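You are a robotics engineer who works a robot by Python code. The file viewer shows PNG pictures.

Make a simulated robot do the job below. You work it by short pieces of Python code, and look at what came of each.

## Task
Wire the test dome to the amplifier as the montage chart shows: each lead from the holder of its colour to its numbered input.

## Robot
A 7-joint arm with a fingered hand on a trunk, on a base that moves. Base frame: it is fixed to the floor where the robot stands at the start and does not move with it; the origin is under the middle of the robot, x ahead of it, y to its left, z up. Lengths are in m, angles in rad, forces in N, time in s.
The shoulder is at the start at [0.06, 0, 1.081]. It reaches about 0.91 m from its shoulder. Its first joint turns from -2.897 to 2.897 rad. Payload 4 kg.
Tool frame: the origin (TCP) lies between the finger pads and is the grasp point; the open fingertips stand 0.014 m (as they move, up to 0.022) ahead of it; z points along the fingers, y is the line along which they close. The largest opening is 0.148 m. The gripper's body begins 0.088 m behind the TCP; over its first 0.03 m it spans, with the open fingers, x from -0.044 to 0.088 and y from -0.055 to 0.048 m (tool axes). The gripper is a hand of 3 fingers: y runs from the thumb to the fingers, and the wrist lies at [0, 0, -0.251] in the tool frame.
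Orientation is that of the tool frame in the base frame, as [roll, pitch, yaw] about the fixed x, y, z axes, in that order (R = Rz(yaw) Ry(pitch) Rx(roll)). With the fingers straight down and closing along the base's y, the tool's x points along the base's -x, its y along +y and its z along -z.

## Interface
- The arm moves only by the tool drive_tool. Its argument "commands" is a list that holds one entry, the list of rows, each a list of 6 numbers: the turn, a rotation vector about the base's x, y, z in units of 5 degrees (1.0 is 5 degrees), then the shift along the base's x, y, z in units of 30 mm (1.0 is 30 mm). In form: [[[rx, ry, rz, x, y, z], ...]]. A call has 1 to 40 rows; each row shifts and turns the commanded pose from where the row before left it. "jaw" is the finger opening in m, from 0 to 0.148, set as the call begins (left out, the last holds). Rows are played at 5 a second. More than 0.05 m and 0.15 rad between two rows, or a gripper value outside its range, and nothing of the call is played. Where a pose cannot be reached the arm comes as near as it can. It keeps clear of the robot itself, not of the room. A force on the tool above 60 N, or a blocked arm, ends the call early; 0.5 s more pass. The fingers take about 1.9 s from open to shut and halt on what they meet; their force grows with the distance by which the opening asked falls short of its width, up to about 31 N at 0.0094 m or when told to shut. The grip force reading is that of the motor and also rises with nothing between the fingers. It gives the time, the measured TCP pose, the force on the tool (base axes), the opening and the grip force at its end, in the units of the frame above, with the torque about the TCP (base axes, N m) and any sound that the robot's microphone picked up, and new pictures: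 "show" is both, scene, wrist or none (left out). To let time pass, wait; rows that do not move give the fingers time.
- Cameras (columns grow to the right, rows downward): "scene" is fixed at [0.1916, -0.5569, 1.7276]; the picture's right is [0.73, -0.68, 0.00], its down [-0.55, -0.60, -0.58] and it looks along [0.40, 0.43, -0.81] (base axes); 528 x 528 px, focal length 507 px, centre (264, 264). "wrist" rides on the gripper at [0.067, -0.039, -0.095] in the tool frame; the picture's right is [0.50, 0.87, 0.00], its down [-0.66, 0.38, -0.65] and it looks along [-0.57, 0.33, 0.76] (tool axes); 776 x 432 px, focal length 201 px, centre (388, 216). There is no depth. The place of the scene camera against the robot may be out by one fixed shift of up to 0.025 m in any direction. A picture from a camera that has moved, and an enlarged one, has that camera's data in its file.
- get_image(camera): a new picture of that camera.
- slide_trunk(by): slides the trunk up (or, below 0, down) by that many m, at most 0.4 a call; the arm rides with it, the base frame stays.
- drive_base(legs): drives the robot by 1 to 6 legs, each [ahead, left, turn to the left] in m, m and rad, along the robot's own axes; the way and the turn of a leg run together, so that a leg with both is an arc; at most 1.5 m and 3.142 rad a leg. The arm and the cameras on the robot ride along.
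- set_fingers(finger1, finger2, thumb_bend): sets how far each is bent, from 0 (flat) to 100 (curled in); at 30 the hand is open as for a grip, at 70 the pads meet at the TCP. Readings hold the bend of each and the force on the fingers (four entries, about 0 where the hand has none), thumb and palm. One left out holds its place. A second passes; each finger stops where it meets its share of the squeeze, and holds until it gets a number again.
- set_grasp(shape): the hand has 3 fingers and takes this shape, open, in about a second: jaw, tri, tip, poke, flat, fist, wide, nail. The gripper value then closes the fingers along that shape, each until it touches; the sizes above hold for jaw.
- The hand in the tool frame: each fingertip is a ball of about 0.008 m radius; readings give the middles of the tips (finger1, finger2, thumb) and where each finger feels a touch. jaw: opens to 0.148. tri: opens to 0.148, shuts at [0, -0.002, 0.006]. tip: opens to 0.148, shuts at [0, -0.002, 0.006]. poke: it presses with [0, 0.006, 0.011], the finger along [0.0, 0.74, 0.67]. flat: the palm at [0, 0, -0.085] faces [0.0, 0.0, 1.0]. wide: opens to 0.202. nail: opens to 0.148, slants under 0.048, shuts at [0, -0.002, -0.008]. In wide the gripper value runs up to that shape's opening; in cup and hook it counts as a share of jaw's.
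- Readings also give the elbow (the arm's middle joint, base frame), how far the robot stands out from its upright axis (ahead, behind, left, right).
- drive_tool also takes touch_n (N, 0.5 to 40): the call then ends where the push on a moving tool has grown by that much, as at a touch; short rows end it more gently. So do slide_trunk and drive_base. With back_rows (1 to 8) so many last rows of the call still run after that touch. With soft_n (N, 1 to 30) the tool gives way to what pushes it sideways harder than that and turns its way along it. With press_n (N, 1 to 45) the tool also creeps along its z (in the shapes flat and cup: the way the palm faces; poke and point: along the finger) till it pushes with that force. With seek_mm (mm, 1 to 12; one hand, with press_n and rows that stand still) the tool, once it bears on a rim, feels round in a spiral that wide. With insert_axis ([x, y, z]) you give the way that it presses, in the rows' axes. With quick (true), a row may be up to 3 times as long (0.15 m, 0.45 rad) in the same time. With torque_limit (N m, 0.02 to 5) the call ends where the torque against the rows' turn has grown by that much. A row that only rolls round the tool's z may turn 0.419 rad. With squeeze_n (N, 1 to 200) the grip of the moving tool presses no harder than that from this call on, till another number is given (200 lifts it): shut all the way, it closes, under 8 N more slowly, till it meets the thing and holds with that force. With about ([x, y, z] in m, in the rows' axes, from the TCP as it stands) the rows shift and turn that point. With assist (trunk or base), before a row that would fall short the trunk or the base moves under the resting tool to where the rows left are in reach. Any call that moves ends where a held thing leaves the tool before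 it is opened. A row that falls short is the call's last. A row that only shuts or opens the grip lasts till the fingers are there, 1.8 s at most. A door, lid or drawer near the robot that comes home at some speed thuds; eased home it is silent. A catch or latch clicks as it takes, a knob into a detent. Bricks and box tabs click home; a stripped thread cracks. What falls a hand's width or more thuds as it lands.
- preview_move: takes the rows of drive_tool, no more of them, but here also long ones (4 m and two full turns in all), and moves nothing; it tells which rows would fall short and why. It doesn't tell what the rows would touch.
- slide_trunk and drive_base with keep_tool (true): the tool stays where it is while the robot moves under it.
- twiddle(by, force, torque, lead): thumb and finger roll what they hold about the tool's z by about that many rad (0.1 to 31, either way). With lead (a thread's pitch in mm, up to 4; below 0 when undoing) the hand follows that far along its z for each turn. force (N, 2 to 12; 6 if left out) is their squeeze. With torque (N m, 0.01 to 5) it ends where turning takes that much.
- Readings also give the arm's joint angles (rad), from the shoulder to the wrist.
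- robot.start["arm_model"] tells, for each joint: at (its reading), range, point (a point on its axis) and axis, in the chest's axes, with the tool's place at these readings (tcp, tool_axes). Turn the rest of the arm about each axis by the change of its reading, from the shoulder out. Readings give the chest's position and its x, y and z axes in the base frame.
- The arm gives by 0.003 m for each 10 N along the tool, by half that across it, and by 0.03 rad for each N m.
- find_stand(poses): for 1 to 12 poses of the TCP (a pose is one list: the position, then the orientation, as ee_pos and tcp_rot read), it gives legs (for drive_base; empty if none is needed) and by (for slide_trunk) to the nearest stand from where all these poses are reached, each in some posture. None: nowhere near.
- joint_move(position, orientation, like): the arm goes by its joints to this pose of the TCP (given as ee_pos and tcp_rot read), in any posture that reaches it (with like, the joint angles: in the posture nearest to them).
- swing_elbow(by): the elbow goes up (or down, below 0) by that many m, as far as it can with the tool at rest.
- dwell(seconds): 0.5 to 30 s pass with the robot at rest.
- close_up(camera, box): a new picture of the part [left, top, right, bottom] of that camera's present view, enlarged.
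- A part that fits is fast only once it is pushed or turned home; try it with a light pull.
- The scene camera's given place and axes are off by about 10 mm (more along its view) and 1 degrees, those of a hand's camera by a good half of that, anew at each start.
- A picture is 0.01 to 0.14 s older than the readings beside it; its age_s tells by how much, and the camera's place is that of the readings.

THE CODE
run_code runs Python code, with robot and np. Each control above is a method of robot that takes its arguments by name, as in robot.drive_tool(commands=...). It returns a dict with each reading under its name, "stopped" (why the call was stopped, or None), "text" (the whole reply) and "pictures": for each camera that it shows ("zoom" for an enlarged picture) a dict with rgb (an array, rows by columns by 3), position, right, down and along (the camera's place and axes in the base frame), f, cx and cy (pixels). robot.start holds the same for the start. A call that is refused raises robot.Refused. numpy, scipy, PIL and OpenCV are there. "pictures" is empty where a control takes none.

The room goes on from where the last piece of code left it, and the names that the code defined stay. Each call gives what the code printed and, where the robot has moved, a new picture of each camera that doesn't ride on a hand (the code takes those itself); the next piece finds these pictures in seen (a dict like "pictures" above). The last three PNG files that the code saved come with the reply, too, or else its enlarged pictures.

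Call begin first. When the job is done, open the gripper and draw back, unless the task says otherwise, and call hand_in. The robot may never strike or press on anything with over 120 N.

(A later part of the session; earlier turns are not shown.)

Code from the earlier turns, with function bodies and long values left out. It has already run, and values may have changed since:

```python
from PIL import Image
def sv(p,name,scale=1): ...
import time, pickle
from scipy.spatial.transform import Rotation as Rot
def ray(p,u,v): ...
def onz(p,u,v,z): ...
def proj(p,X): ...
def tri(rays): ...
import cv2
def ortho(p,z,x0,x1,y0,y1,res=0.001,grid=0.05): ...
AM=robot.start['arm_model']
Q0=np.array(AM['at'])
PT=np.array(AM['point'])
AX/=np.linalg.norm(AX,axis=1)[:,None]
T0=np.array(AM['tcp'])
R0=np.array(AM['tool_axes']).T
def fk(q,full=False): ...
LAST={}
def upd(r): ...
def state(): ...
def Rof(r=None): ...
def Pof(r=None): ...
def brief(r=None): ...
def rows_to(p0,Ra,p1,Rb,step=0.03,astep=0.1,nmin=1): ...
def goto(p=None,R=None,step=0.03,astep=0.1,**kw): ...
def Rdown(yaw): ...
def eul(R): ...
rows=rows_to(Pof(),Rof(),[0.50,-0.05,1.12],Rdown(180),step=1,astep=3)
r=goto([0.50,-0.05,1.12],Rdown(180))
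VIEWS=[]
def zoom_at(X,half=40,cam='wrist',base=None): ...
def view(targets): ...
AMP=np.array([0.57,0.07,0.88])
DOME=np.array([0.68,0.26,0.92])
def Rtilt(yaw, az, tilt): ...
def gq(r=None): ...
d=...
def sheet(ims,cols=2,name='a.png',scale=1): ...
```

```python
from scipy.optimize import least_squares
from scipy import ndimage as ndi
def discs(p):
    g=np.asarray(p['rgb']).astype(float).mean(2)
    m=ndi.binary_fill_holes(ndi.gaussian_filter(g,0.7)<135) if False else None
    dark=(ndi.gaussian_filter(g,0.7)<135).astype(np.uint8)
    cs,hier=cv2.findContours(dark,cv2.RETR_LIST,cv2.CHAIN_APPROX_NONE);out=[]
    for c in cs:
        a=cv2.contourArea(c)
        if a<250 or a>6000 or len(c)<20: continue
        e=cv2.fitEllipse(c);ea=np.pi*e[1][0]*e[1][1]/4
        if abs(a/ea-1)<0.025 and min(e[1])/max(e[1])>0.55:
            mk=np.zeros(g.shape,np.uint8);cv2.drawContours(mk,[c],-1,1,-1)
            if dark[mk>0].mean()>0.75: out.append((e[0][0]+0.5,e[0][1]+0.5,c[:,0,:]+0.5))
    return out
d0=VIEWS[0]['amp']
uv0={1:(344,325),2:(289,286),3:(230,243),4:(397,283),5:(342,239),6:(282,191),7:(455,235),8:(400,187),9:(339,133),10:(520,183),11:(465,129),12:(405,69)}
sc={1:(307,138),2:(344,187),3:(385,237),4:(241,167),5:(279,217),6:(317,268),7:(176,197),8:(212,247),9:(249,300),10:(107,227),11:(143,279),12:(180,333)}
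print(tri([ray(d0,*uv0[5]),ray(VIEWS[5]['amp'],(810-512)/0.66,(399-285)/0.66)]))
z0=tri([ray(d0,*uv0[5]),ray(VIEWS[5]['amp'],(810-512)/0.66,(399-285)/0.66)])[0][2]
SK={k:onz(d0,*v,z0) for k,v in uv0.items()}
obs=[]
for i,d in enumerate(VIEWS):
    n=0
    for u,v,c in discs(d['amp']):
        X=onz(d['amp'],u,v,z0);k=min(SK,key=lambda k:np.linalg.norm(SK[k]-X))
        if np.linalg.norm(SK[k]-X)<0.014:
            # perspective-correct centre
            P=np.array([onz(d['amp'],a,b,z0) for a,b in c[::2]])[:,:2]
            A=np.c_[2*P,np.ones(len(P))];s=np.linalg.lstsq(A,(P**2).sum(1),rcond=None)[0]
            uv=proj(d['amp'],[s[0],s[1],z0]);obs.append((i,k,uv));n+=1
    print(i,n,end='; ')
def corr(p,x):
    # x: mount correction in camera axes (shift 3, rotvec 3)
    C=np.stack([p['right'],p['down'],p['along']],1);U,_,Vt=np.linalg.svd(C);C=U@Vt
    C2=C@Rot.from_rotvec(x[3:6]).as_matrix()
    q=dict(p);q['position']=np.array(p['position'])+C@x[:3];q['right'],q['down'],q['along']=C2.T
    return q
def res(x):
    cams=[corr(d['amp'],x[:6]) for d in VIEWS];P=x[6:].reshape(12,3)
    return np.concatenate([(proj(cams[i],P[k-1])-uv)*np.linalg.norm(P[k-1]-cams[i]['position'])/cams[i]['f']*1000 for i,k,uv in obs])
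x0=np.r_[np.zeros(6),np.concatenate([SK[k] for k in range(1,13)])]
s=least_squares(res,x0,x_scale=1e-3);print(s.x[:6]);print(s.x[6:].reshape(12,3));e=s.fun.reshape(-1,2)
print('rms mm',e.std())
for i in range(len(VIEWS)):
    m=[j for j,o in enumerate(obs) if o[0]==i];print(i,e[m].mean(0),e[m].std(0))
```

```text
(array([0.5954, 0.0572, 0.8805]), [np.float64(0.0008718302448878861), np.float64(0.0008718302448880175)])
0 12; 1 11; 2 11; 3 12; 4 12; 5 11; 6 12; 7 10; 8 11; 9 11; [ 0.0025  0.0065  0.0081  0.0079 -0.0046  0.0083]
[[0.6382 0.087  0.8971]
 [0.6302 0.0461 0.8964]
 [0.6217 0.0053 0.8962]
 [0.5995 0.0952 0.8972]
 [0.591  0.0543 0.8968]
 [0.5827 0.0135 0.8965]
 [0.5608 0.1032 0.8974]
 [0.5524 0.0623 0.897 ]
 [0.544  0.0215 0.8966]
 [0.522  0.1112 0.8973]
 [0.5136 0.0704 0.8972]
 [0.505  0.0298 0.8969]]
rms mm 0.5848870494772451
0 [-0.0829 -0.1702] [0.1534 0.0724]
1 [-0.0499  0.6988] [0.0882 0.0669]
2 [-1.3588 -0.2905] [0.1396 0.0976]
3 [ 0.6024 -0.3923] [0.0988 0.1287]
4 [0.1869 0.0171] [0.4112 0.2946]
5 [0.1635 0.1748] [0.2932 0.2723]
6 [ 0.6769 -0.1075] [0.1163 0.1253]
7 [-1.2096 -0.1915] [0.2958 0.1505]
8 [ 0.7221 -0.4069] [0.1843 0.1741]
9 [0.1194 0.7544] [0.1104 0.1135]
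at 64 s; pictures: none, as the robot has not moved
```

```python
NV=len(VIEWS)
def res2(x):
    cams=[]
    for i,d in enumerate(VIEWS):
        c=corr(d['amp'],x[:6]+np.r_[0,0,0,x[42+3*NV+3*i:45+3*NV+3*i]]);c['position']=c['position']+x[42+3*i:45+3*i];cams.append(c)
    P=x[6:42].reshape(12,3)
    e=np.concatenate([(proj(cams[i],P[k-1])-uv)/0.3 for i,k,uv in obs])
    return np.r_[e,x[42:42+3*NV]/0.0007,x[42+3*NV:]/0.001]
s2=least_squares(res2,np.r_[s.x,np.zeros(6*NV)],x_scale=1e-3)
cov=np.linalg.inv(s2.jac.T@s2.jac)
print(s2.x[:6],np.sqrt(np.diag(cov))[:9]);P=s2.x[6:42].reshape(12,3);print(P);print('px rms',s2.fun[:2*len(obs)].std()*0.3)
print(np.linalg.norm(P[3:]-P[:-3],axis=1),np.linalg.norm(P[1::3]-P[0::3],axis=1))
CAMT=np.array([0.0674,-0.0389,-0.0955])
for i,d in enumerate(VIEWS):
    sh=s2.x[42+3*i:45+3*i];true=d['base']['position']+sh-d['R']@CAMT
    print(i,'cam',-sh*1e3,'ee',(d['p']-true)*1e3,'fk',(fk(d['q'])[0]+d['chest']-true)*1e3,'rot',s2.x[42+3*NV+3*i:45+3*NV+3*i]*1e3,d['chest'])
```

```text
[ 0.0029  0.0055  0.007   0.0031 -0.002  -0.0073] [0.0004 0.0007 0.001  0.0011 0.0019 0.0024 0.0005 0.0004 0.0011]
[[0.6386 0.0882 0.8963]
 [0.6306 0.047  0.8963]
 [0.6227 0.0059 0.8963]
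 [0.5993 0.0958 0.8964]
 [0.5913 0.0545 0.8964]
 [0.5834 0.0135 0.8964]
 [0.5602 0.1033 0.8964]
 [0.5523 0.0621 0.8964]
 [0.5443 0.021  0.8964]
 [0.521  0.1109 0.8964]
 [0.5131 0.0697 0.8965]
 [0.5052 0.0286 0.8965]]
px rms 0.05605755171984871
[0.0401 0.04   0.0401 0.0397 0.0397 0.0397 0.0399 0.0399 0.0399] [0.042 0.042 0.042 0.042]
0 cam [-0.297   0.4838  0.1524] ee [ 0.8261 -1.0996 -0.5246] fk [-0.5725 -0.2485 -0.0801] rot [-0.0116 -0.1681 -0.0429] [-0.0006  0.0004  1.0807]
1 cam [-0.5559 -0.3014  0.0057] ee [ 0.3671  0.1153 -1.0712] fk [-0.3712  1.4716 -1.1123] rot [-0.2289 -0.0427 -0.2491] [-0.0006  0.0004  1.0807]
2 cam [0.3216 1.0889 0.0822] ee [0.5816 0.7107 0.1025] fk [0.3243 0.9392 0.1248] rot [ 0.4587 -0.4042 -0.3068] [-0.0006  0.0004  1.081 ]
3 cam [-0.1819 -0.5565  0.3342] ee [ 1.4227 -0.2866 -0.2918] fk [-0.1656 -0.4704 -0.16  ] rot [ 0.2948  0.5703 -0.4339] [-0.0006  0.0004  1.081 ]
4 cam [-0.1222 -0.3596 -1.7283] ee [ 0.0813  0.421  -0.1596] fk [-0.8697 -0.3859 -0.9161] rot [-0.0645  0.0427  0.2495] [-0.0006  0.0004  1.0808]
5 cam [0.3024 0.9284 0.4672] ee [ 0.0691  0.085  -0.43  ] fk [-1.4562  0.4003 -1.0216] rot [-0.3145  0.1462  0.1107] [-0.0006  0.0004  1.0807]
6 cam [-0.4159  0.0867 -0.2834] ee [-1.4366  1.1824 -1.0391] fk [-1.3793  0.7474 -0.9929] rot [0.0072 0.1326 0.5281] [-0.0007  0.0004  1.0807]
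7 cam [0.5517 0.134  0.5444] ee [-0.0158  0.3704  0.0993] fk [-0.646   0.4396 -0.8786] rot [-0.0242 -0.6155  0.1795] [-0.0006  0.0004  1.0807]
8 cam [ 0.534  -0.8344  1.039 ] ee [-0.234   1.1722 -0.6747] fk [-0.5044  0.8431 -1.2042] rot [ 0.1875  0.2245 -0.1171] [-0.0006  0.0004  1.0807]
9 cam [-0.137  -0.6698 -0.6133] ee [0.8993 1.7116 0.3421] fk [-0.7205  1.866  -0.7279] rot [-0.3046  0.1143  0.0821] [-0.0006  0.0004  1.0807]
at 64 s; pictures: none, as the robot has not moved
```

```python
CX=s2.x[:6].copy();SOCK={k+1:P[k].copy() for k in range(12)}
CT=np.mean([d['R'].T@np.stack([d['base']['right'],d['base']['down'],d['base']['along']],1) for d in VIEWS],0)
U,_,Vt=np.linalg.svd(CT);CT=U@Vt;print(CT)
CAMT=np.mean([d['R'].T@(d['base']['position']-d['p']) for d in VIEWS],0);print(CAMT)
def W(p): return corr(p,CX)
# chart corners and dome by triangulation
print('holders rough')
a=W(VIEWS[0]['dome']);b=W(VIEWS[1]['dome'])
sheet([VIEWS[i]['dome'] for i in (0,1,2,3,7,8)],2,'a.png')
goto([0.56,0.12,1.08],Rdown(150));goto([0.64,0.25,1.09],Rdown(150));brief()
d=view({'dome':(DOME,70)});sv(d['base'],'b.png',1.5);sv(d['dome'],'c.png',1.5)
```

```text
[[ 0.5004 -0.6554 -0.5658]
 [ 0.8658  0.379   0.3267]
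 [ 0.0004 -0.6533  0.7571]]
[ 0.0677 -0.039  -0.0958]
holders rough
t=68 pos [0.6275, 0.2333, 1.0865] rot [3.14, 0.005, 2.618] F [0.7, -0.7, 0.7] M [0.0, 0.02, -0.01] q [-0.419, 1.058, -0.218, 0.244, 0.195, 1.84, -0.684] stopped: None
at 68 s; pictures: scene, a.png, b.png, c.png
```

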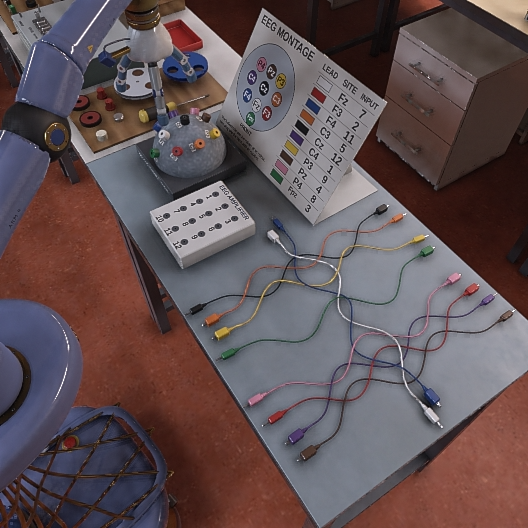

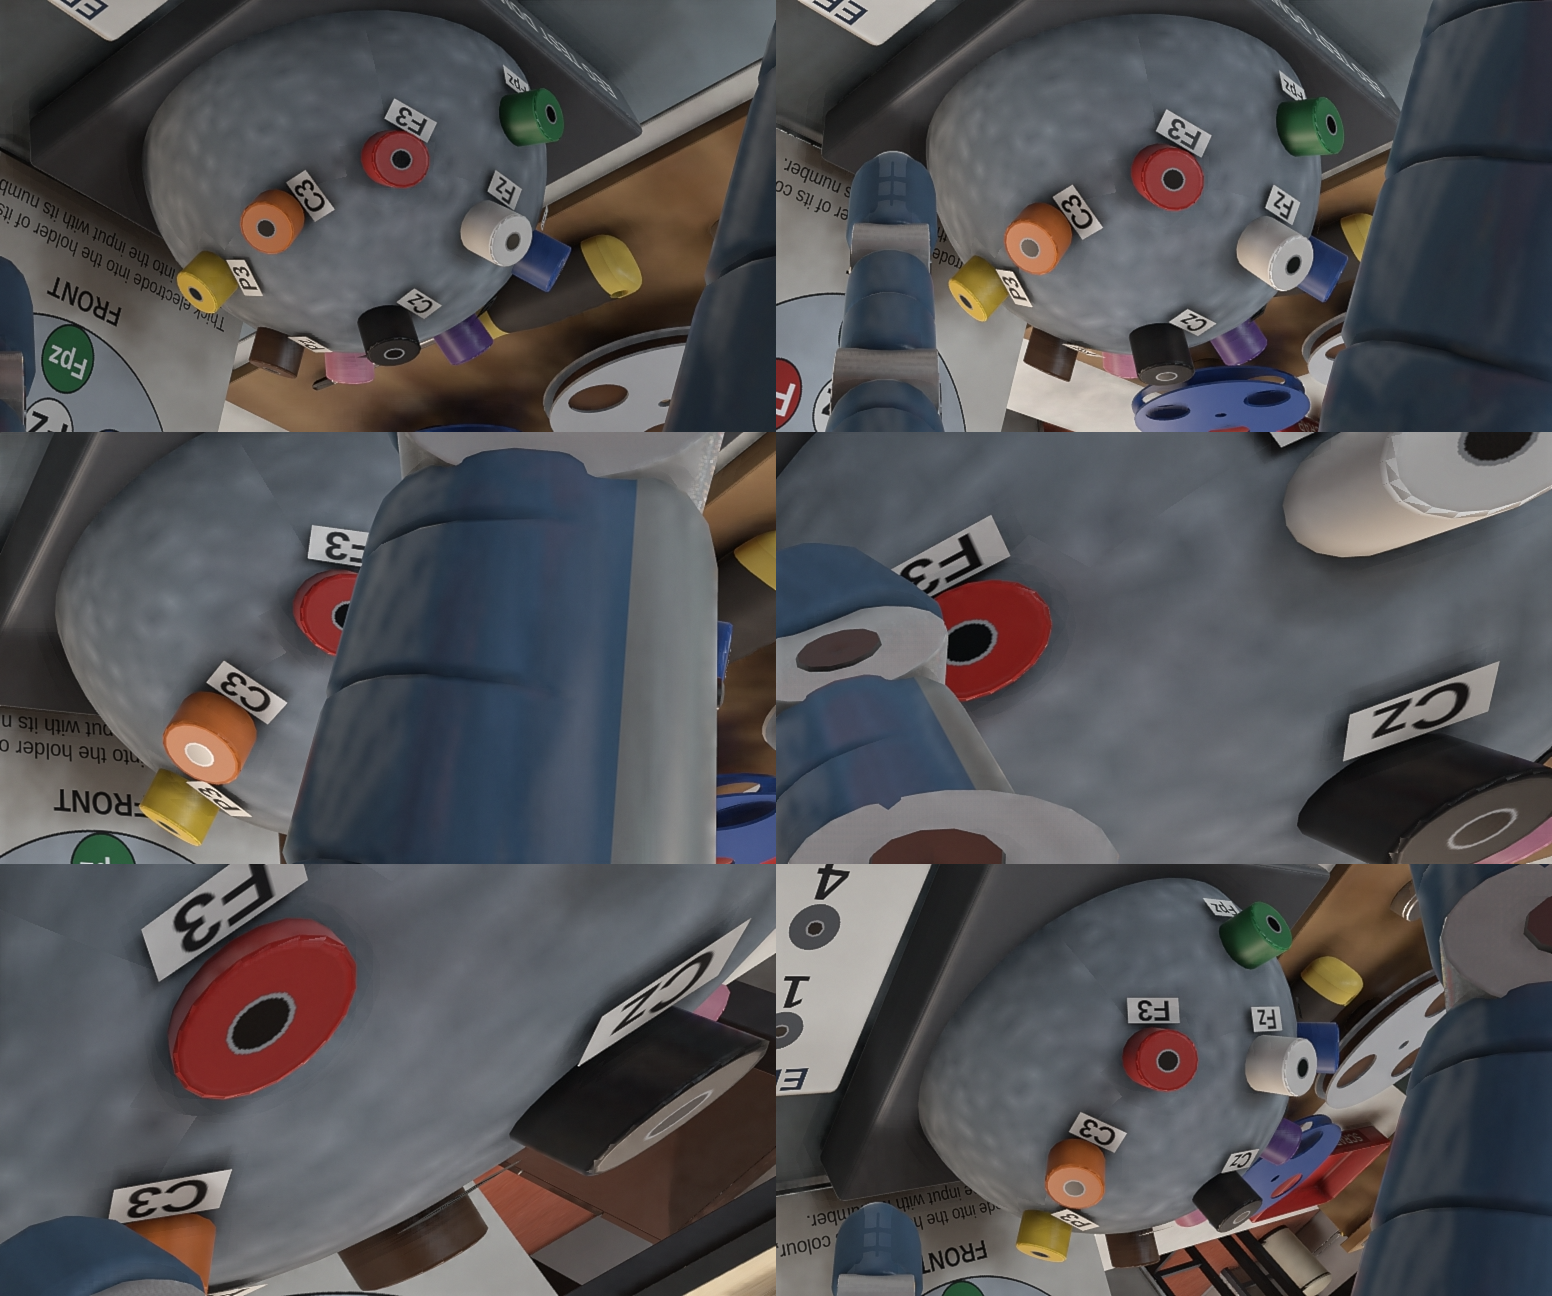

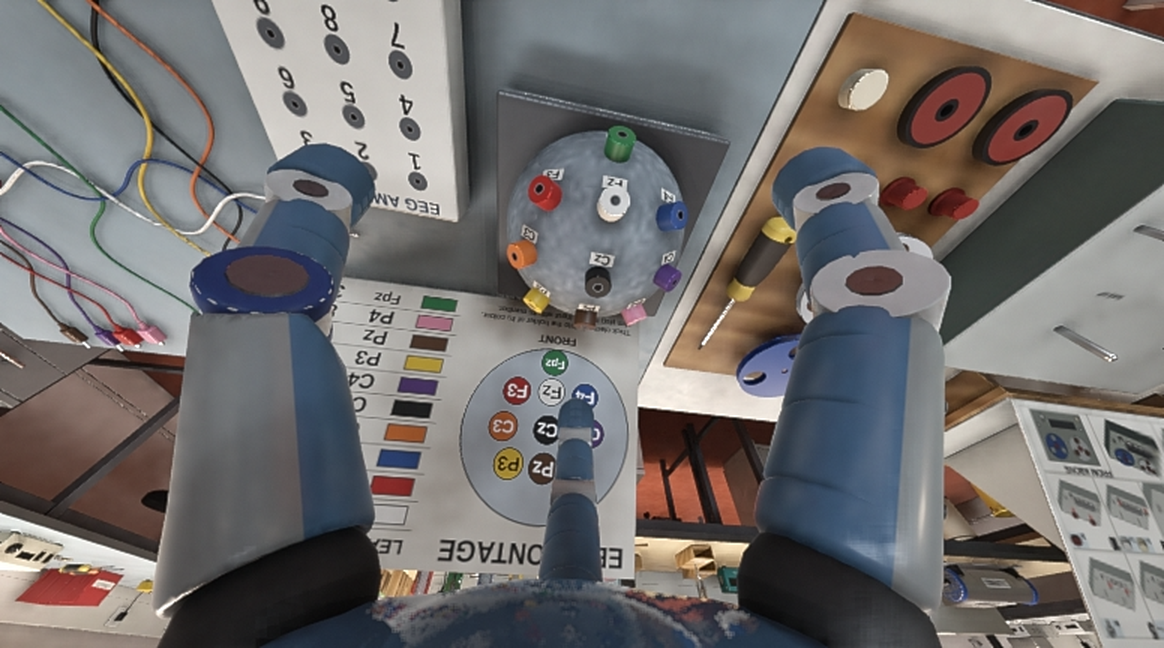

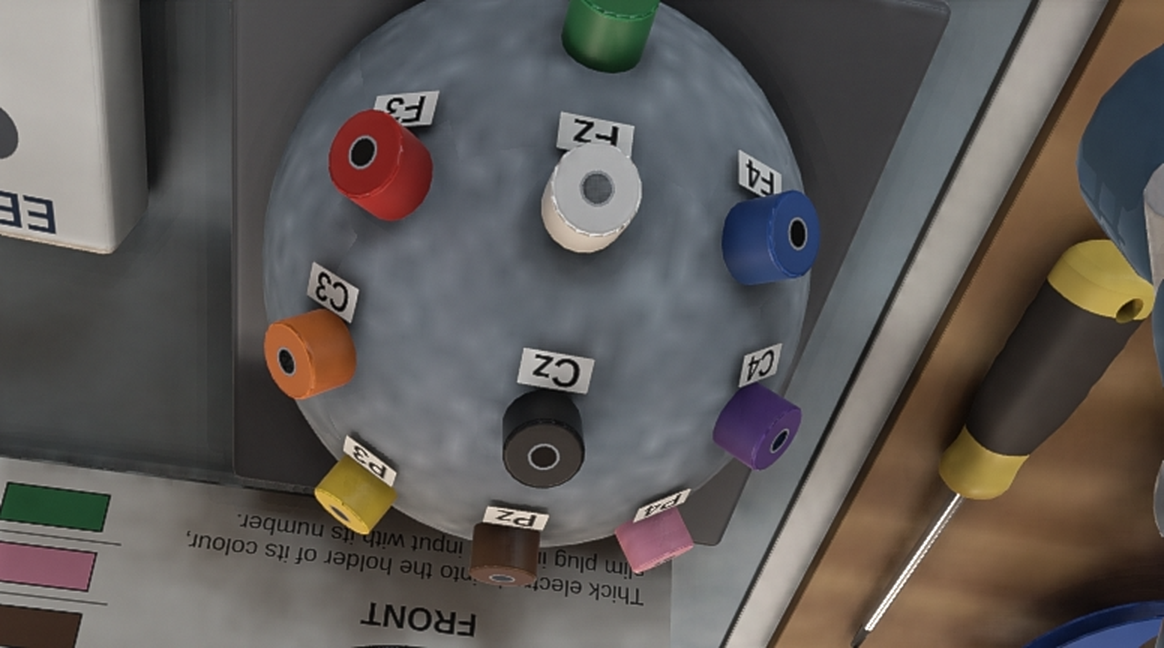

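```python
goto([0.55,0.10,1.08],Rdown(150));goto([0.47,-0.13,0.98],Rdown(180));brief()
PL=np.array([0.45,-0.13,0.862])
d1=view({'pl':(PL,70)})
goto([0.47,-0.13,0.95],Rdown(90));brief()
d2=view({'pl':(PL,70)})
goto([0.46,-0.12,0.95],Rtilt(130,0,25));brief()
d3=view({'pl':(PL,70)})
sv(d1['pl'],'a.png',1.5);sv(d2['pl'],'b.png',1.5);sv(d3['pl'],'c.png',1.5)
```

```text
t=72 pos [0.4663, -0.1311, 0.9784] rot [-3.139, -0.004, -3.136] F [-0.3, 0.6, 0.1] M [-0.03, -0.01, -0.03] q [0.094, 0.342, -0.26, 1.861, 0.103, 0.956, -1.974] stopped: None
t=76 pos [0.4727, -0.1294, 0.9503] rot [-3.133, 0.003, 1.565] F [0.1, 1.0, 0.1] M [-0.02, 0.01, 0.01] q [-0.154, 0.445, -0.569, 1.871, 0.291, 0.916, -0.545] stopped: None
t=79 pos [0.4595, -0.1217, 0.9498] rot [2.795, 0.274, 2.225] F [0.0, 0.4, -0.1] M [0.0, 0.02, 0.03] q [0.194, 0.161, -0.216, 2.316, 0.681, 0.332, -1.714] stopped: None
at 79 s; pictures: scene, a.png, b.png, c.png
```

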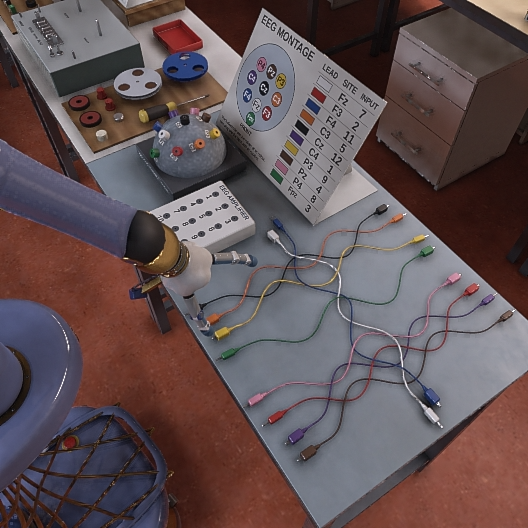

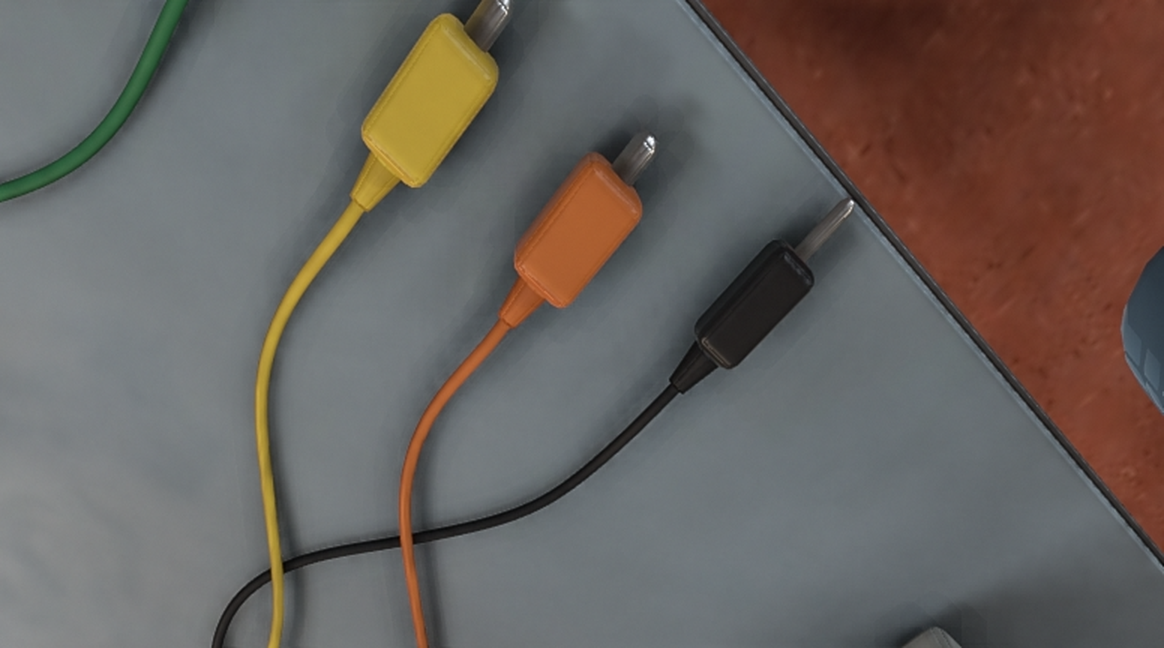

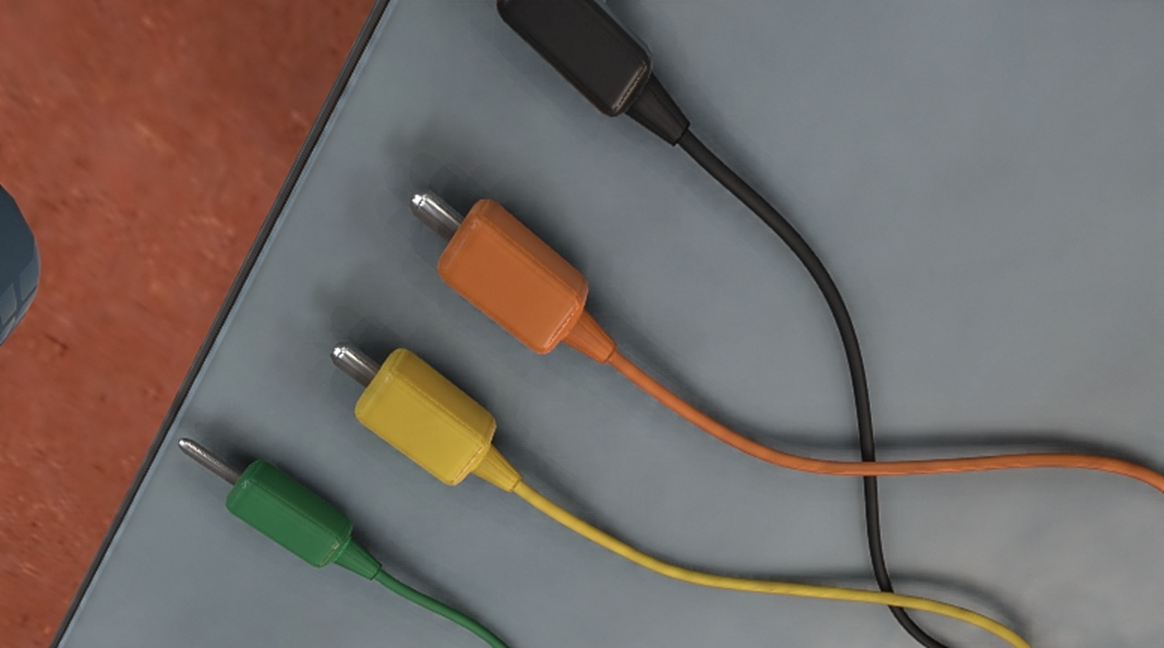

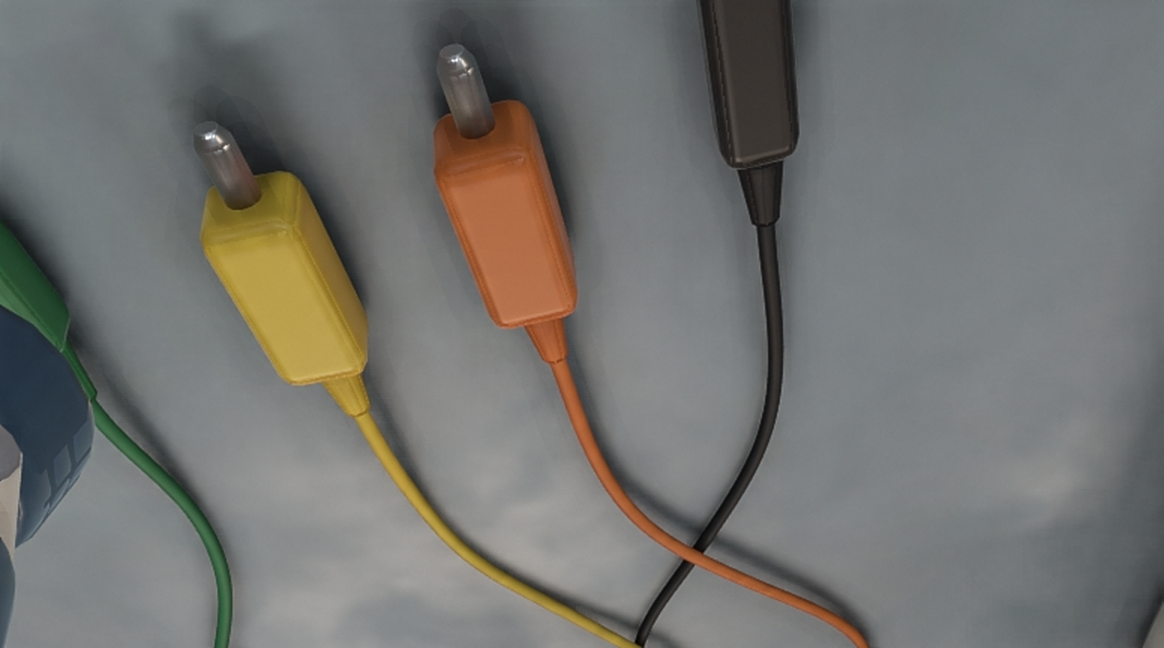

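```python
def pose_est(r,pic):
    C=np.stack([pic['right'],pic['down'],pic['along']],1);U,_,Vt=np.linalg.svd(C@CT.T);R=U@Vt
    pc=np.array(pic['position'])-R@CAMT
    return pc,R
c1,c2,c3=W(d1['pl']),W(d2['pl']),W(d3['pl'])
def T(*a,s=1.5):
    X,e=tri([ray(c,u/s,v/s) for c,(u,v) in a]);return X,np.array(e)*1e3
ot=T((c1,(651,135)),(c2,(414,200)),(c3,(453,52)));orl=T((c1,(505,322)),(c2,(611,356)),(c3,(556,360)))
yt=T((c2,(334,352)),(c3,(207,130)));yr=T((c1,(357,206)),(c2,(516,485)),(c3,(361,412)))
br=T((c1,(675,387)),(c2,(684,137)),(c3,(766,224)))
print(ot,orl,yt,yr,br,sep='\n');print(np.linalg.norm(ot[0]-orl[0]),np.linalg.norm(yt[0]-yr[0]))
bt=onz(c1,851/1.5,202/1.5,br[0][2]);print(bt,np.linalg.norm(bt-br[0]))
zc=orl[0][2]
Image.fromarray(ortho(c2,zc,0.39,0.50,-0.24,-0.06,res=0.00015,grid=0.01)).save('a.png')
Image.fromarray(ortho(c1,zc,0.39,0.50,-0.24,-0.06,res=0.00015,grid=0.01)).save('b.png')
```

```text
(array([ 0.4196, -0.1311,  0.8602]), array([0.5928, 0.3158, 0.8006]))
(array([ 0.4637, -0.1388,  0.861 ]), array([0.5432, 0.4451, 0.5604]))
(array([ 0.4151, -0.1647,  0.8622]), array([0.3398, 0.3398]))
(array([ 0.4592, -0.1751,  0.8607]), array([0.6522, 0.6733, 0.7097]))
(array([ 0.457 , -0.0983,  0.8593]), array([0.6493, 0.3555, 0.6002]))
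0.044807087505623795 0.04536409361938904
[ 0.4085 -0.0902  0.8593] 0.049216140120035355
at 79 s; pictures: a.png, b.png
```

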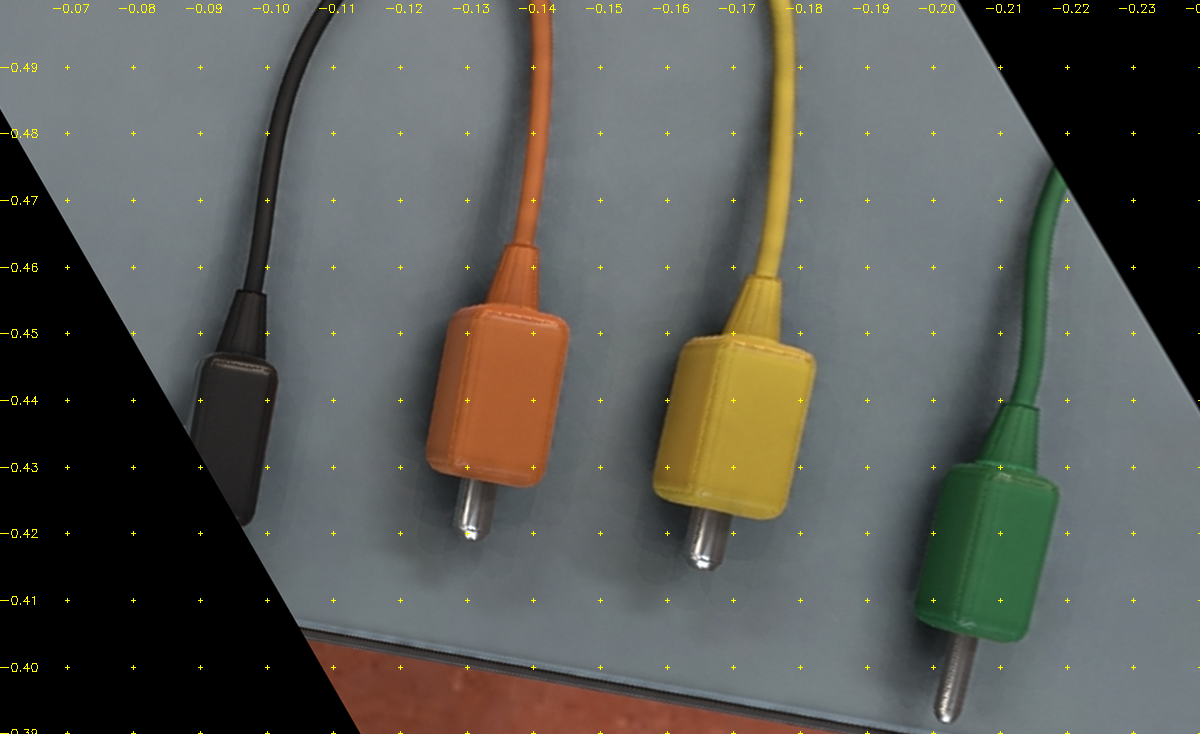

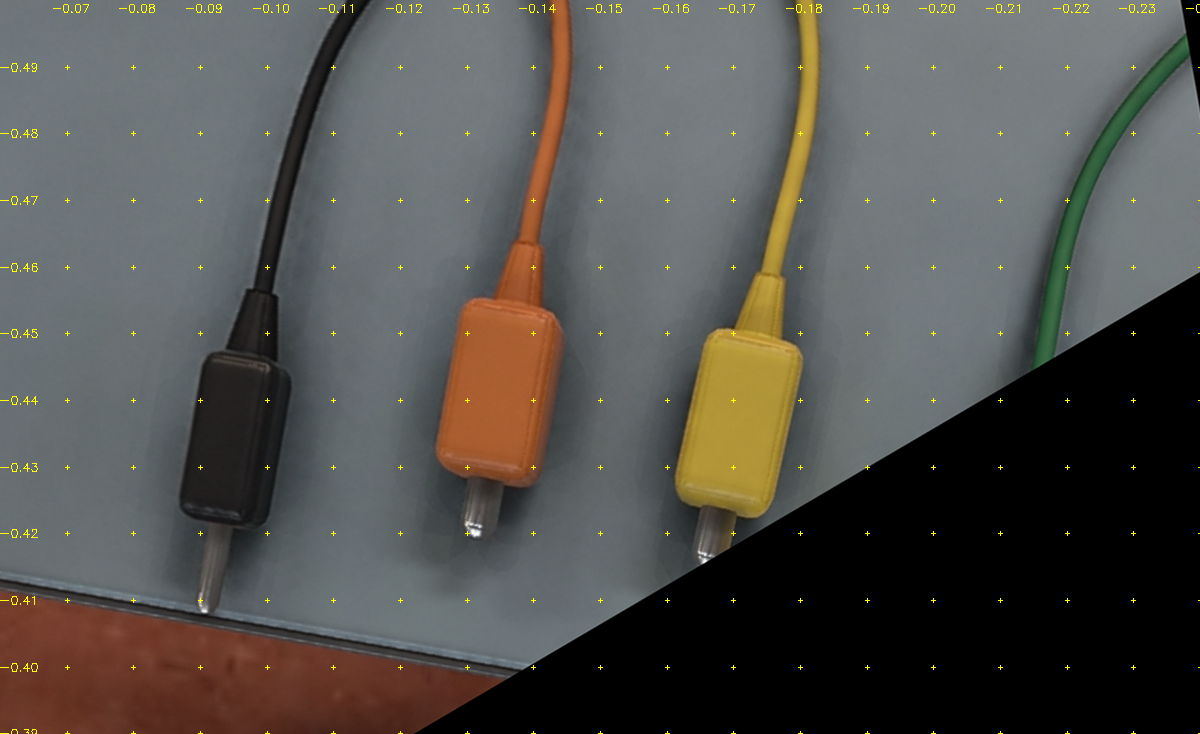

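```python
src=r'''
DIM={'thick':dict(w=0.014,L=0.024,rc=0.002,pl=0.010,pr=0.0025,rl=0.010,r0=0.004,r1=0.0022),
     'slim':dict(w=0.011,L=0.024,rc=0.002,pl=0.014,pr=0.00175,rl=0.010,r0=0.004,r1=0.0022)}
_sp=[]
for i in range(200):
    z=1-2*(i+.5)/200;a=i*2.39996;_sp.append([np.sqrt(1-z*z)*np.cos(a),np.sqrt(1-z*z)*np.sin(a),z])
_sp=np.array(_sp+[[1,0,0],[-1,0,0],[0,1,0],[0,-1,0],[0,0,1],[0,0,-1]])
_an=np.linspace(0,2*np.pi,24,endpoint=False)
def _ring(x,r): return np.c_[np.full(24,x),r*np.cos(_an),r*np.sin(_an)]
def parts(D):
    # plug frame: origin body centre, x toward the pin
    h=np.array([D['L']/2,D['w']/2,D['w']/2])-D['rc']
    body=np.where(_sp>=0,1,-1)*h+_sp*D['rc']
    e=D['L']/2+D['pl']
    pin=np.r_[_ring(D['L']/2,D['pr']),_ring(e-0.0016,D['pr']),_ring(e,D['pr']*0.5)]
    rel=np.r_[_ring(-D['L']/2,D['r0']),_ring(-D['L']/2-D['rl'],D['r1'])]
    return [body,pin,rel]
def sil(cam,c,R,D,sp=3.0):
    PS=parts(D);H=[];out=[]
    for P in PS:
        uv=proj(cam,P@R.T+c).astype(np.float32);idx=cv2.convexHull(uv,returnPoints=False)[:,0];H.append((uv,idx))
    for k,(uv,idx) in enumerate(H):
        cen=uv[idx].mean(0);acc=0
        for a,b in zip(idx,np.roll(idx,-1)):
            d=uv[b]-uv[a];l=np.linalg.norm(d)
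            if l<1e-6: continue
            n=np.array([d[1],-d[0]])/l
            if n@(uv[a]-cen)<0:n=-n
            while acc<l:
                t=acc/l;p=uv[a]+t*d;acc+=sp
                if any(j!=k and cv2.pointPolygonTest(H[j][0][H[j][1]],(float(p[0]),float(p[1])),True)>-1.5 for j in range(3)): continue
                out.append((k,a,b,t,p[0],p[1],n[0],n[1]))
            acc-=l
    return np.array(out)
def chroma(rgb):
    rgb=np.asarray(rgb,float);return (rgb+4)/(rgb.sum(-1,keepdims=True)+12)
def feat(cam):
    if '_f' not in cam:
        rgb=cv2.GaussianBlur(np.asarray(cam['rgb']).astype(np.float32),(0,0),0.8)
        cam['_f']=np.concatenate([chroma(rgb)*4,np.log(rgb.mean(2,keepdims=True)+15)*0.8],2).astype(np.float32)
    return cam['_f']
def match(cam,S,rad,col=None,ctol=0.3):
    F=feat(cam);ts=np.arange(-rad-3,rad+3.01,0.5)
    U=(S[:,4:5]+S[:,6:7]*ts-0.5).astype(np.float32);V=(S[:,5:6]+S[:,7:8]*ts-0.5).astype(np.float32)
    pr=cv2.remap(F,U,V,cv2.INTER_LINEAR,borderMode=cv2.BORDER_REPLICATE)
    g=np.zeros(U.shape);g[:,2:-2]=np.linalg.norm(pr[:,4:]-pr[:,:-4],axis=2)
    if col is not None:
        dc=np.linalg.norm(pr[...,:3]-col[:3],axis=2)+col[4]*np.abs(pr[...,3]-col[3])
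        ins=np.ones(U.shape);ins[:,5:]=dc[:,:-5];outs=np.ones(U.shape);outs[:,:-5]=dc[:,5:]
        wt=np.clip((ctol*1.3-ins)/(0.4*ctol),0,1)*np.clip((outs-ins)/0.1+0.3,0.1,1)
        g=np.where(S[:,0:1]==1,g,g*wt)
    sc=g*np.exp(-0.5*(ts/rad)**2);sc[:,np.abs(ts)>rad]=0
    j=sc.argmax(1);ii=np.arange(len(S));gm=g[ii,j]
    a,b,c=g[ii,j-1],gm,g[ii,np.minimum(j+1,len(ts)-1)];den=a-2*b+c
    off=np.where(den<-1e-6,0.5*(a-c)/np.minimum(den,-1e-6),0).clip(-1,1)*0.5
    Hh,Ww=F.shape[:2];ok=(S[:,4]>3)&(S[:,4]<Ww-3)&(S[:,5]>3)&(S[:,5]<Hh-3)
    w=np.clip((gm-0.04)/0.12,0,1)*ok
    if cam.get('mask') is not None:
        w=w*(cam['mask'][np.clip(S[:,5].astype(int),0,Hh-1),np.clip(S[:,4].astype(int),0,Ww-1)]==0)
    return ts[j]+off,w
def plugcol(cam,c,R,D,lw=0.0):
    P=parts(D)[0]*0.75;uv=proj(cam,P@R.T+c).astype(np.int32);m=np.zeros(cam['rgb'].shape[:2],np.uint8);cv2.fillConvexPoly(m,cv2.convexHull(uv),1)
    if cam.get('mask') is not None: m[cam['mask']>0]=0
    if m.sum()<10: return None
    return np.r_[np.median(feat(cam)[m>0],0),lw]
def fitplug(cams,c,R,D,rads=(2.0,1.5,1.0,0.7,0.5,0.4,0.4),dims=(),prior=None,col='auto',lw=0.0,shift=False,ctol=0.3):
    D=dict(D);c=np.array(c,float);R=np.array(R);c0=c.copy();Rp=R.copy();sh=np.zeros((len(cams),3))
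    for rmm in rads:
        data=[]
        for i,cam in enumerate(cams):
            ppm=cam['f']/((c-cam['position'])@cam['along'])*1e-3
            S=sil(cam,c+sh[i],R,D,sp=max(1.5,0.5*ppm));cl=plugcol(cam,c+sh[i],R,D,lw) if isinstance(col,str) else col
            o,w=match(cam,S,max(2.0,rmm*ppm),cl,ctol);m=w>0
            data.append((cam,S[m],S[m,4:6]+S[m,6:8]*o[m,None],w[m],ppm))
        nd=len(dims)
        def un(x):
            D2=dict(D)
            for k,n in enumerate(dims):D2[n]=D[n]+x[6+k]*1e-3
            s2=sh.copy()
            if shift: s2[1:]+=x[6+nd:].reshape(-1,3)*1e-3
            return c+x[:3]*1e-3,Rot.from_rotvec(x[3:6]*0.05).as_matrix()@R,D2,s2
        def f(x):
            c2,R2,D2,s2=un(x);PS=parts(D2);off=np.cumsum([0]+[len(p) for p in PS]);A=np.concatenate(PS);e=[]
            for i,(cam,S,tg,w,ppm) in enumerate(data):
                k=S[:,0].astype(int);X=A[off[k]+S[:,1].astype(int)]*(1-S[:,3:4])+A[off[k]+S[:,2].astype(int)]*S[:,3:4]
                r=((proj(cam,X@R2.T+c2+s2[i])-tg)*S[:,6:8]).sum(1)/ppm
                sg=max(0.12,rmm*0.3);e.append(np.sign(r)*np.sqrt(w*np.log1p((r/sg)**2))*sg/0.3)
            pc,pr=prior or (0.01,0.5)
            e.append((c2-c0)/pc);e.append(Rot.from_matrix(R2@Rp.T).as_rotvec()/pr)
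            if shift:e.append(s2[1:].ravel()/shift)
            return np.concatenate(e)
        s=least_squares(f,np.zeros(6+nd+(3*len(cams)-3 if shift else 0)),max_nfev=15);c,R,D,sh=un(s.x)
    n=sum(len(d[1]) for d in data)
    try: sd=np.sqrt(np.diag(np.linalg.inv(s.jac.T@s.jac)))[:6]*np.r_[1,1,1,[np.degrees(0.05)]*3]
    except Exception: sd=None
    return dict(c=c,R=R,D=D,n=n,rms=np.sqrt((s.fun[:n]**2).mean())*0.3 if n else 9,sh=sh,sd=sd,data=data)
def draw(cam,c,R,D,scale=2,crop=0.035,extra=(),pts=None):
    im=cv2.resize(np.asarray(cam['rgb']).astype(np.uint8),None,fx=scale,fy=scale,interpolation=cv2.INTER_CUBIC)
    for s in sil(cam,c,R,D,sp=3): cv2.circle(im,(int(s[4]*scale),int(s[5]*scale)),1,(0,255,255),-1)
    if pts is not None:
        for u,v in pts: cv2.circle(im,(int(u*scale),int(v*scale)),1,(255,0,255),-1)
    for X in extra:
        u,v=proj(cam,X)*scale;cv2.drawMarker(im,(int(u),int(v)),(255,0,255),cv2.MARKER_CROSS,12,1)
    if crop:
        u,v=proj(cam,c)*scale;h=int(crop*cam['f']/((c-cam['position'])@cam['along'])*scale)
        M=np.float32([[260/h,0,260-u*260/h],[0,260/h,260-v*260/h]]);im=cv2.warpAffine(im,M,(520,520),flags=cv2.INTER_AREA)
    return im
def frame(ax,up=(0,0,1.)):
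    x=np.array(ax,float);x/=np.linalg.norm(x);y=np.cross(up,x);y/=np.linalg.norm(y);return np.stack([x,y,np.cross(x,y)],1)
'''
open('plugfit.py','w').write(src);exec(src)
ims=[]
for nm,tip,rel,kind,cs in [('or',ot[0],orl[0],'thick',[c1,c2,c3]),('ye',yt[0],yr[0],'thick',[c1,c2,c3]),('bk',bt,br[0],'slim',[c1,c2,c3]),('gr',onz(c2,180/1.5,442/1.5,0.8595),onz(c2,378/1.5,574/1.5,0.8595),'slim',[c2])]:
    R=frame(tip-rel);c=rel+R[:,0]*0.022
    t=time.time();F=fitplug(cs,c,R,DIM[kind],dims=('w','L','rc','pl','pr','rl','r0','r1') if len(cs)>1 else (),shift=0.001 if len(cs)>1 else False,lw=0.3 if nm=='bk' else 0)
    print(nm,time.time()-t,F['c'],Rot.from_matrix(F['R']).as_euler('xyz',degrees=True),{k:round(v*1e3,2) for k,v in F['D'].items()},F['n'],F['rms'],F['sd'])
    ims+=[draw(cm,F['c']+F['sh'][i],F['R'],F['D']) for i,cm in enumerate(cs)][:2]
sheet(ims,4,'a.png',0.75)
```

```text
or 4.224620819091797 [ 0.4412 -0.1349  0.8595] [ -1.4461  -0.2603 169.6246] {'w': np.float64(14.82), 'L': np.float64(25.96), 'rc': np.float64(3.09), 'pl': np.float64(7.84), 'pr': np.float64(2.69), 'rl': np.float64(9.93), 'r0': np.float64(4.0), 'r1': np.float64(2.33)} 676 0.08572119039549128 [0.2497 0.1942 1.4463 0.38   0.3784 0.104 ]
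ye 3.178654909133911 [ 0.4366 -0.1707  0.8593] [  0.4714  -0.0743 167.5335] {'w': np.float64(15.25), 'L': np.float64(26.23), 'rc': np.float64(3.42), 'pl': np.float64(7.76), 'pr': np.float64(2.72), 'rl': np.float64(9.84), 'r0': np.float64(3.97), 'r1': np.float64(2.36)} 677 0.07347598429425921 [0.2168 0.061  1.4485 0.4708 0.3174 0.1195]
bk 2.44539475440979 [ 0.4341 -0.0944  0.8581] [  2.5253  -1.2537 170.4442] {'w': np.float64(10.92), 'L': np.float64(24.9), 'rc': np.float64(1.85), 'pl': np.float64(14.05), 'pr': np.float64(1.65), 'rl': np.float64(10.54), 'r0': np.float64(3.96), 'r1': np.float64(2.27)} 514 0.08183119442234862 [0.2242 0.4777 1.4889 0.6831 0.5011 0.1448]
gr 0.8256368637084961 [ 0.4169 -0.2072  0.8615] [-18.7137   7.4159 172.2865] {'w': 11.0, 'L': 24.0, 'rc': 2.0, 'pl': 14.0, 'pr': 1.75, 'rl': 10.0, 'r0': 4.0, 'r1': 2.2} 231 0.11249731258375371 [0.1831 0.7455 0.997  2.3827 1.8737 1.4986]
at 79 s; pictures: a.png
```

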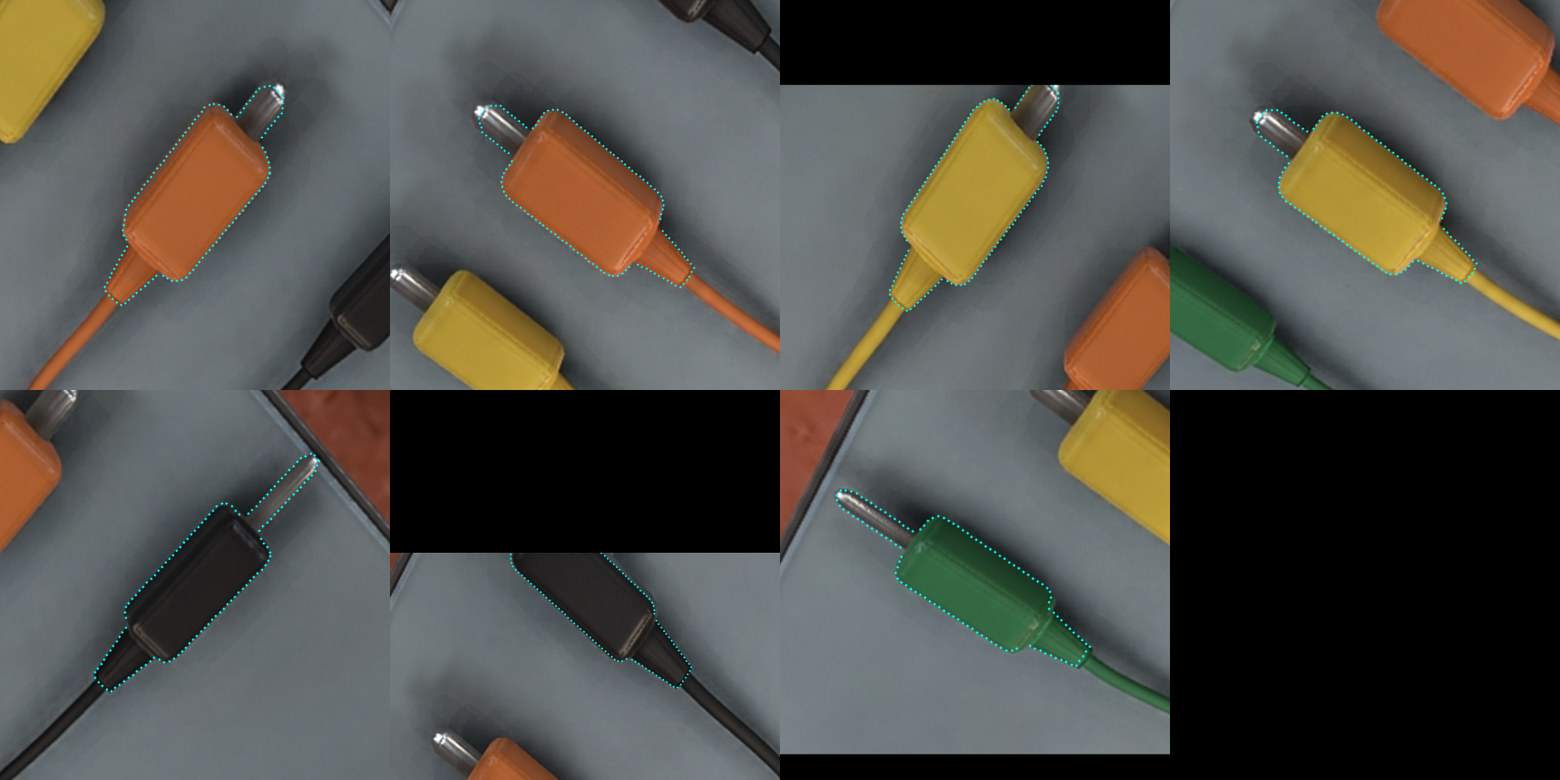

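```python
goto([0.40,0.02,1.08],Rdown(150));brief()
def szoom(box):
    return robot.close_up(camera='scene',box=box)['pictures']['zoom']
sheet([szoom(b) for b in ([265,225,355,315],[315,205,405,295],[300,265,390,355],[335,305,425,395],[300,345,390,435],[375,290,465,380])],3,'a.png')
```

```text
t=81 pos [0.4015, 0.0206, 1.0789] rot [-3.139, 0.006, 2.614] F [0.2, 0.0, 0.3] M [0.0, 0.04, 0.0] q [-0.18, -0.028, -0.117, 1.986, -0.007, 1.18, -0.981] stopped: None
at 81 s; pictures: scene, a.png
```

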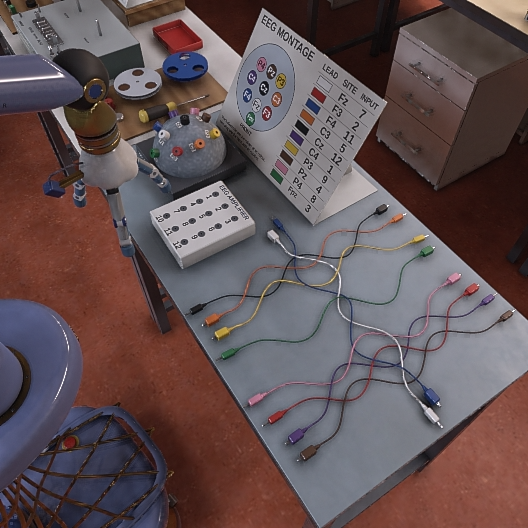

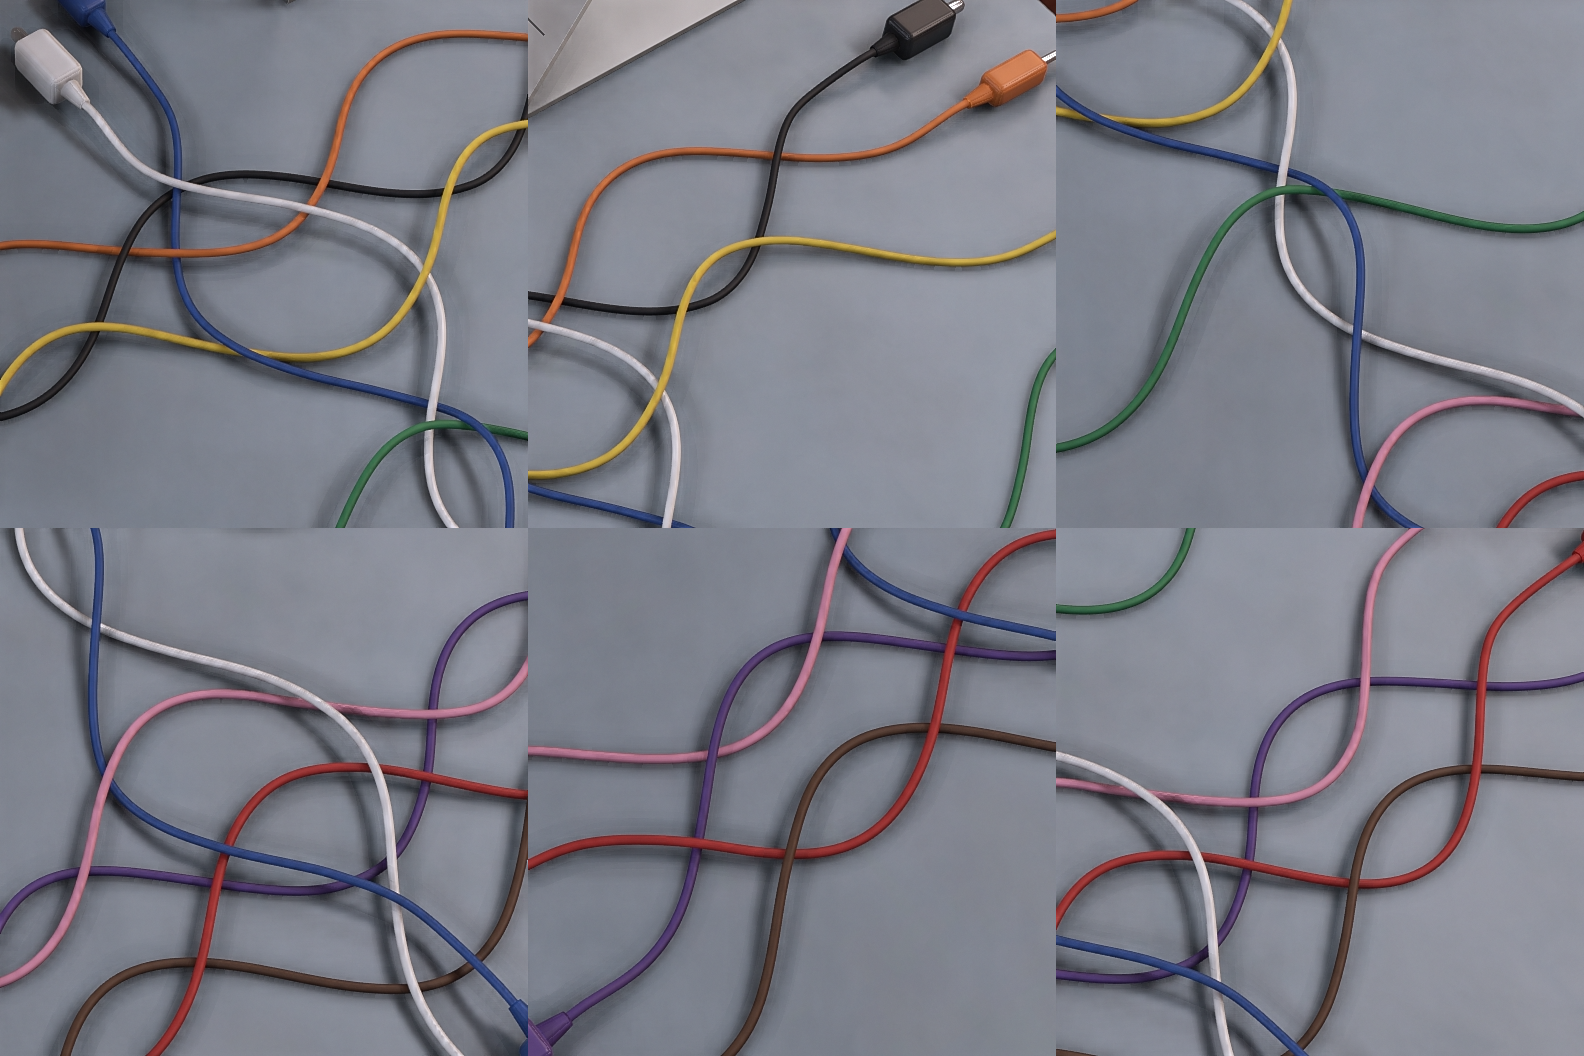

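```python
r=upd(robot.slide_trunk(by=0.05));brief()
goto([0.36,-0.10,1.10],Rdown(100));brief();print(LAST['stands out'])
p=robot.get_image(camera='wrist')['pictures']['wrist'];sv(p,'a.png',1.5)
Image.fromarray(ortho(W(p),0.853,-0.2,0.6,-0.7,0.5,res=0.0012)).save('b.png')
print(robot.find_stand(poses=[[0.88,-0.3,0.87]+eul(Rtilt(90,0,50)),[0.66,0.25,1.0]+eul(Rdown(180))])['text'])
```

```text
t=82 pos [0.3998, 0.0202, 1.1289] rot [3.14, 0.001, 2.618] F [1.2, 0.7, -0.8] M [0.02, 0.01, 0.0] q [-0.204, -0.028, -0.143, 1.984, -0.005, 1.183, -0.983] stopped: None
t=84 pos [0.3605, -0.0998, 1.1012] rot [3.139, -0.002, 1.742] F [0.7, -0.2, 0.1] M [-0.01, -0.04, 0.0] q [0.002, -0.072, -0.309, 2.119, -0.021, 1.093, -0.469] stopped: None
[0.425, 0.285, 0.309, 0.261]
legs: [[0.225, 0.0, 0.0]]
by: 0.0
at 85 s; pictures: scene, a.png, b.png
```

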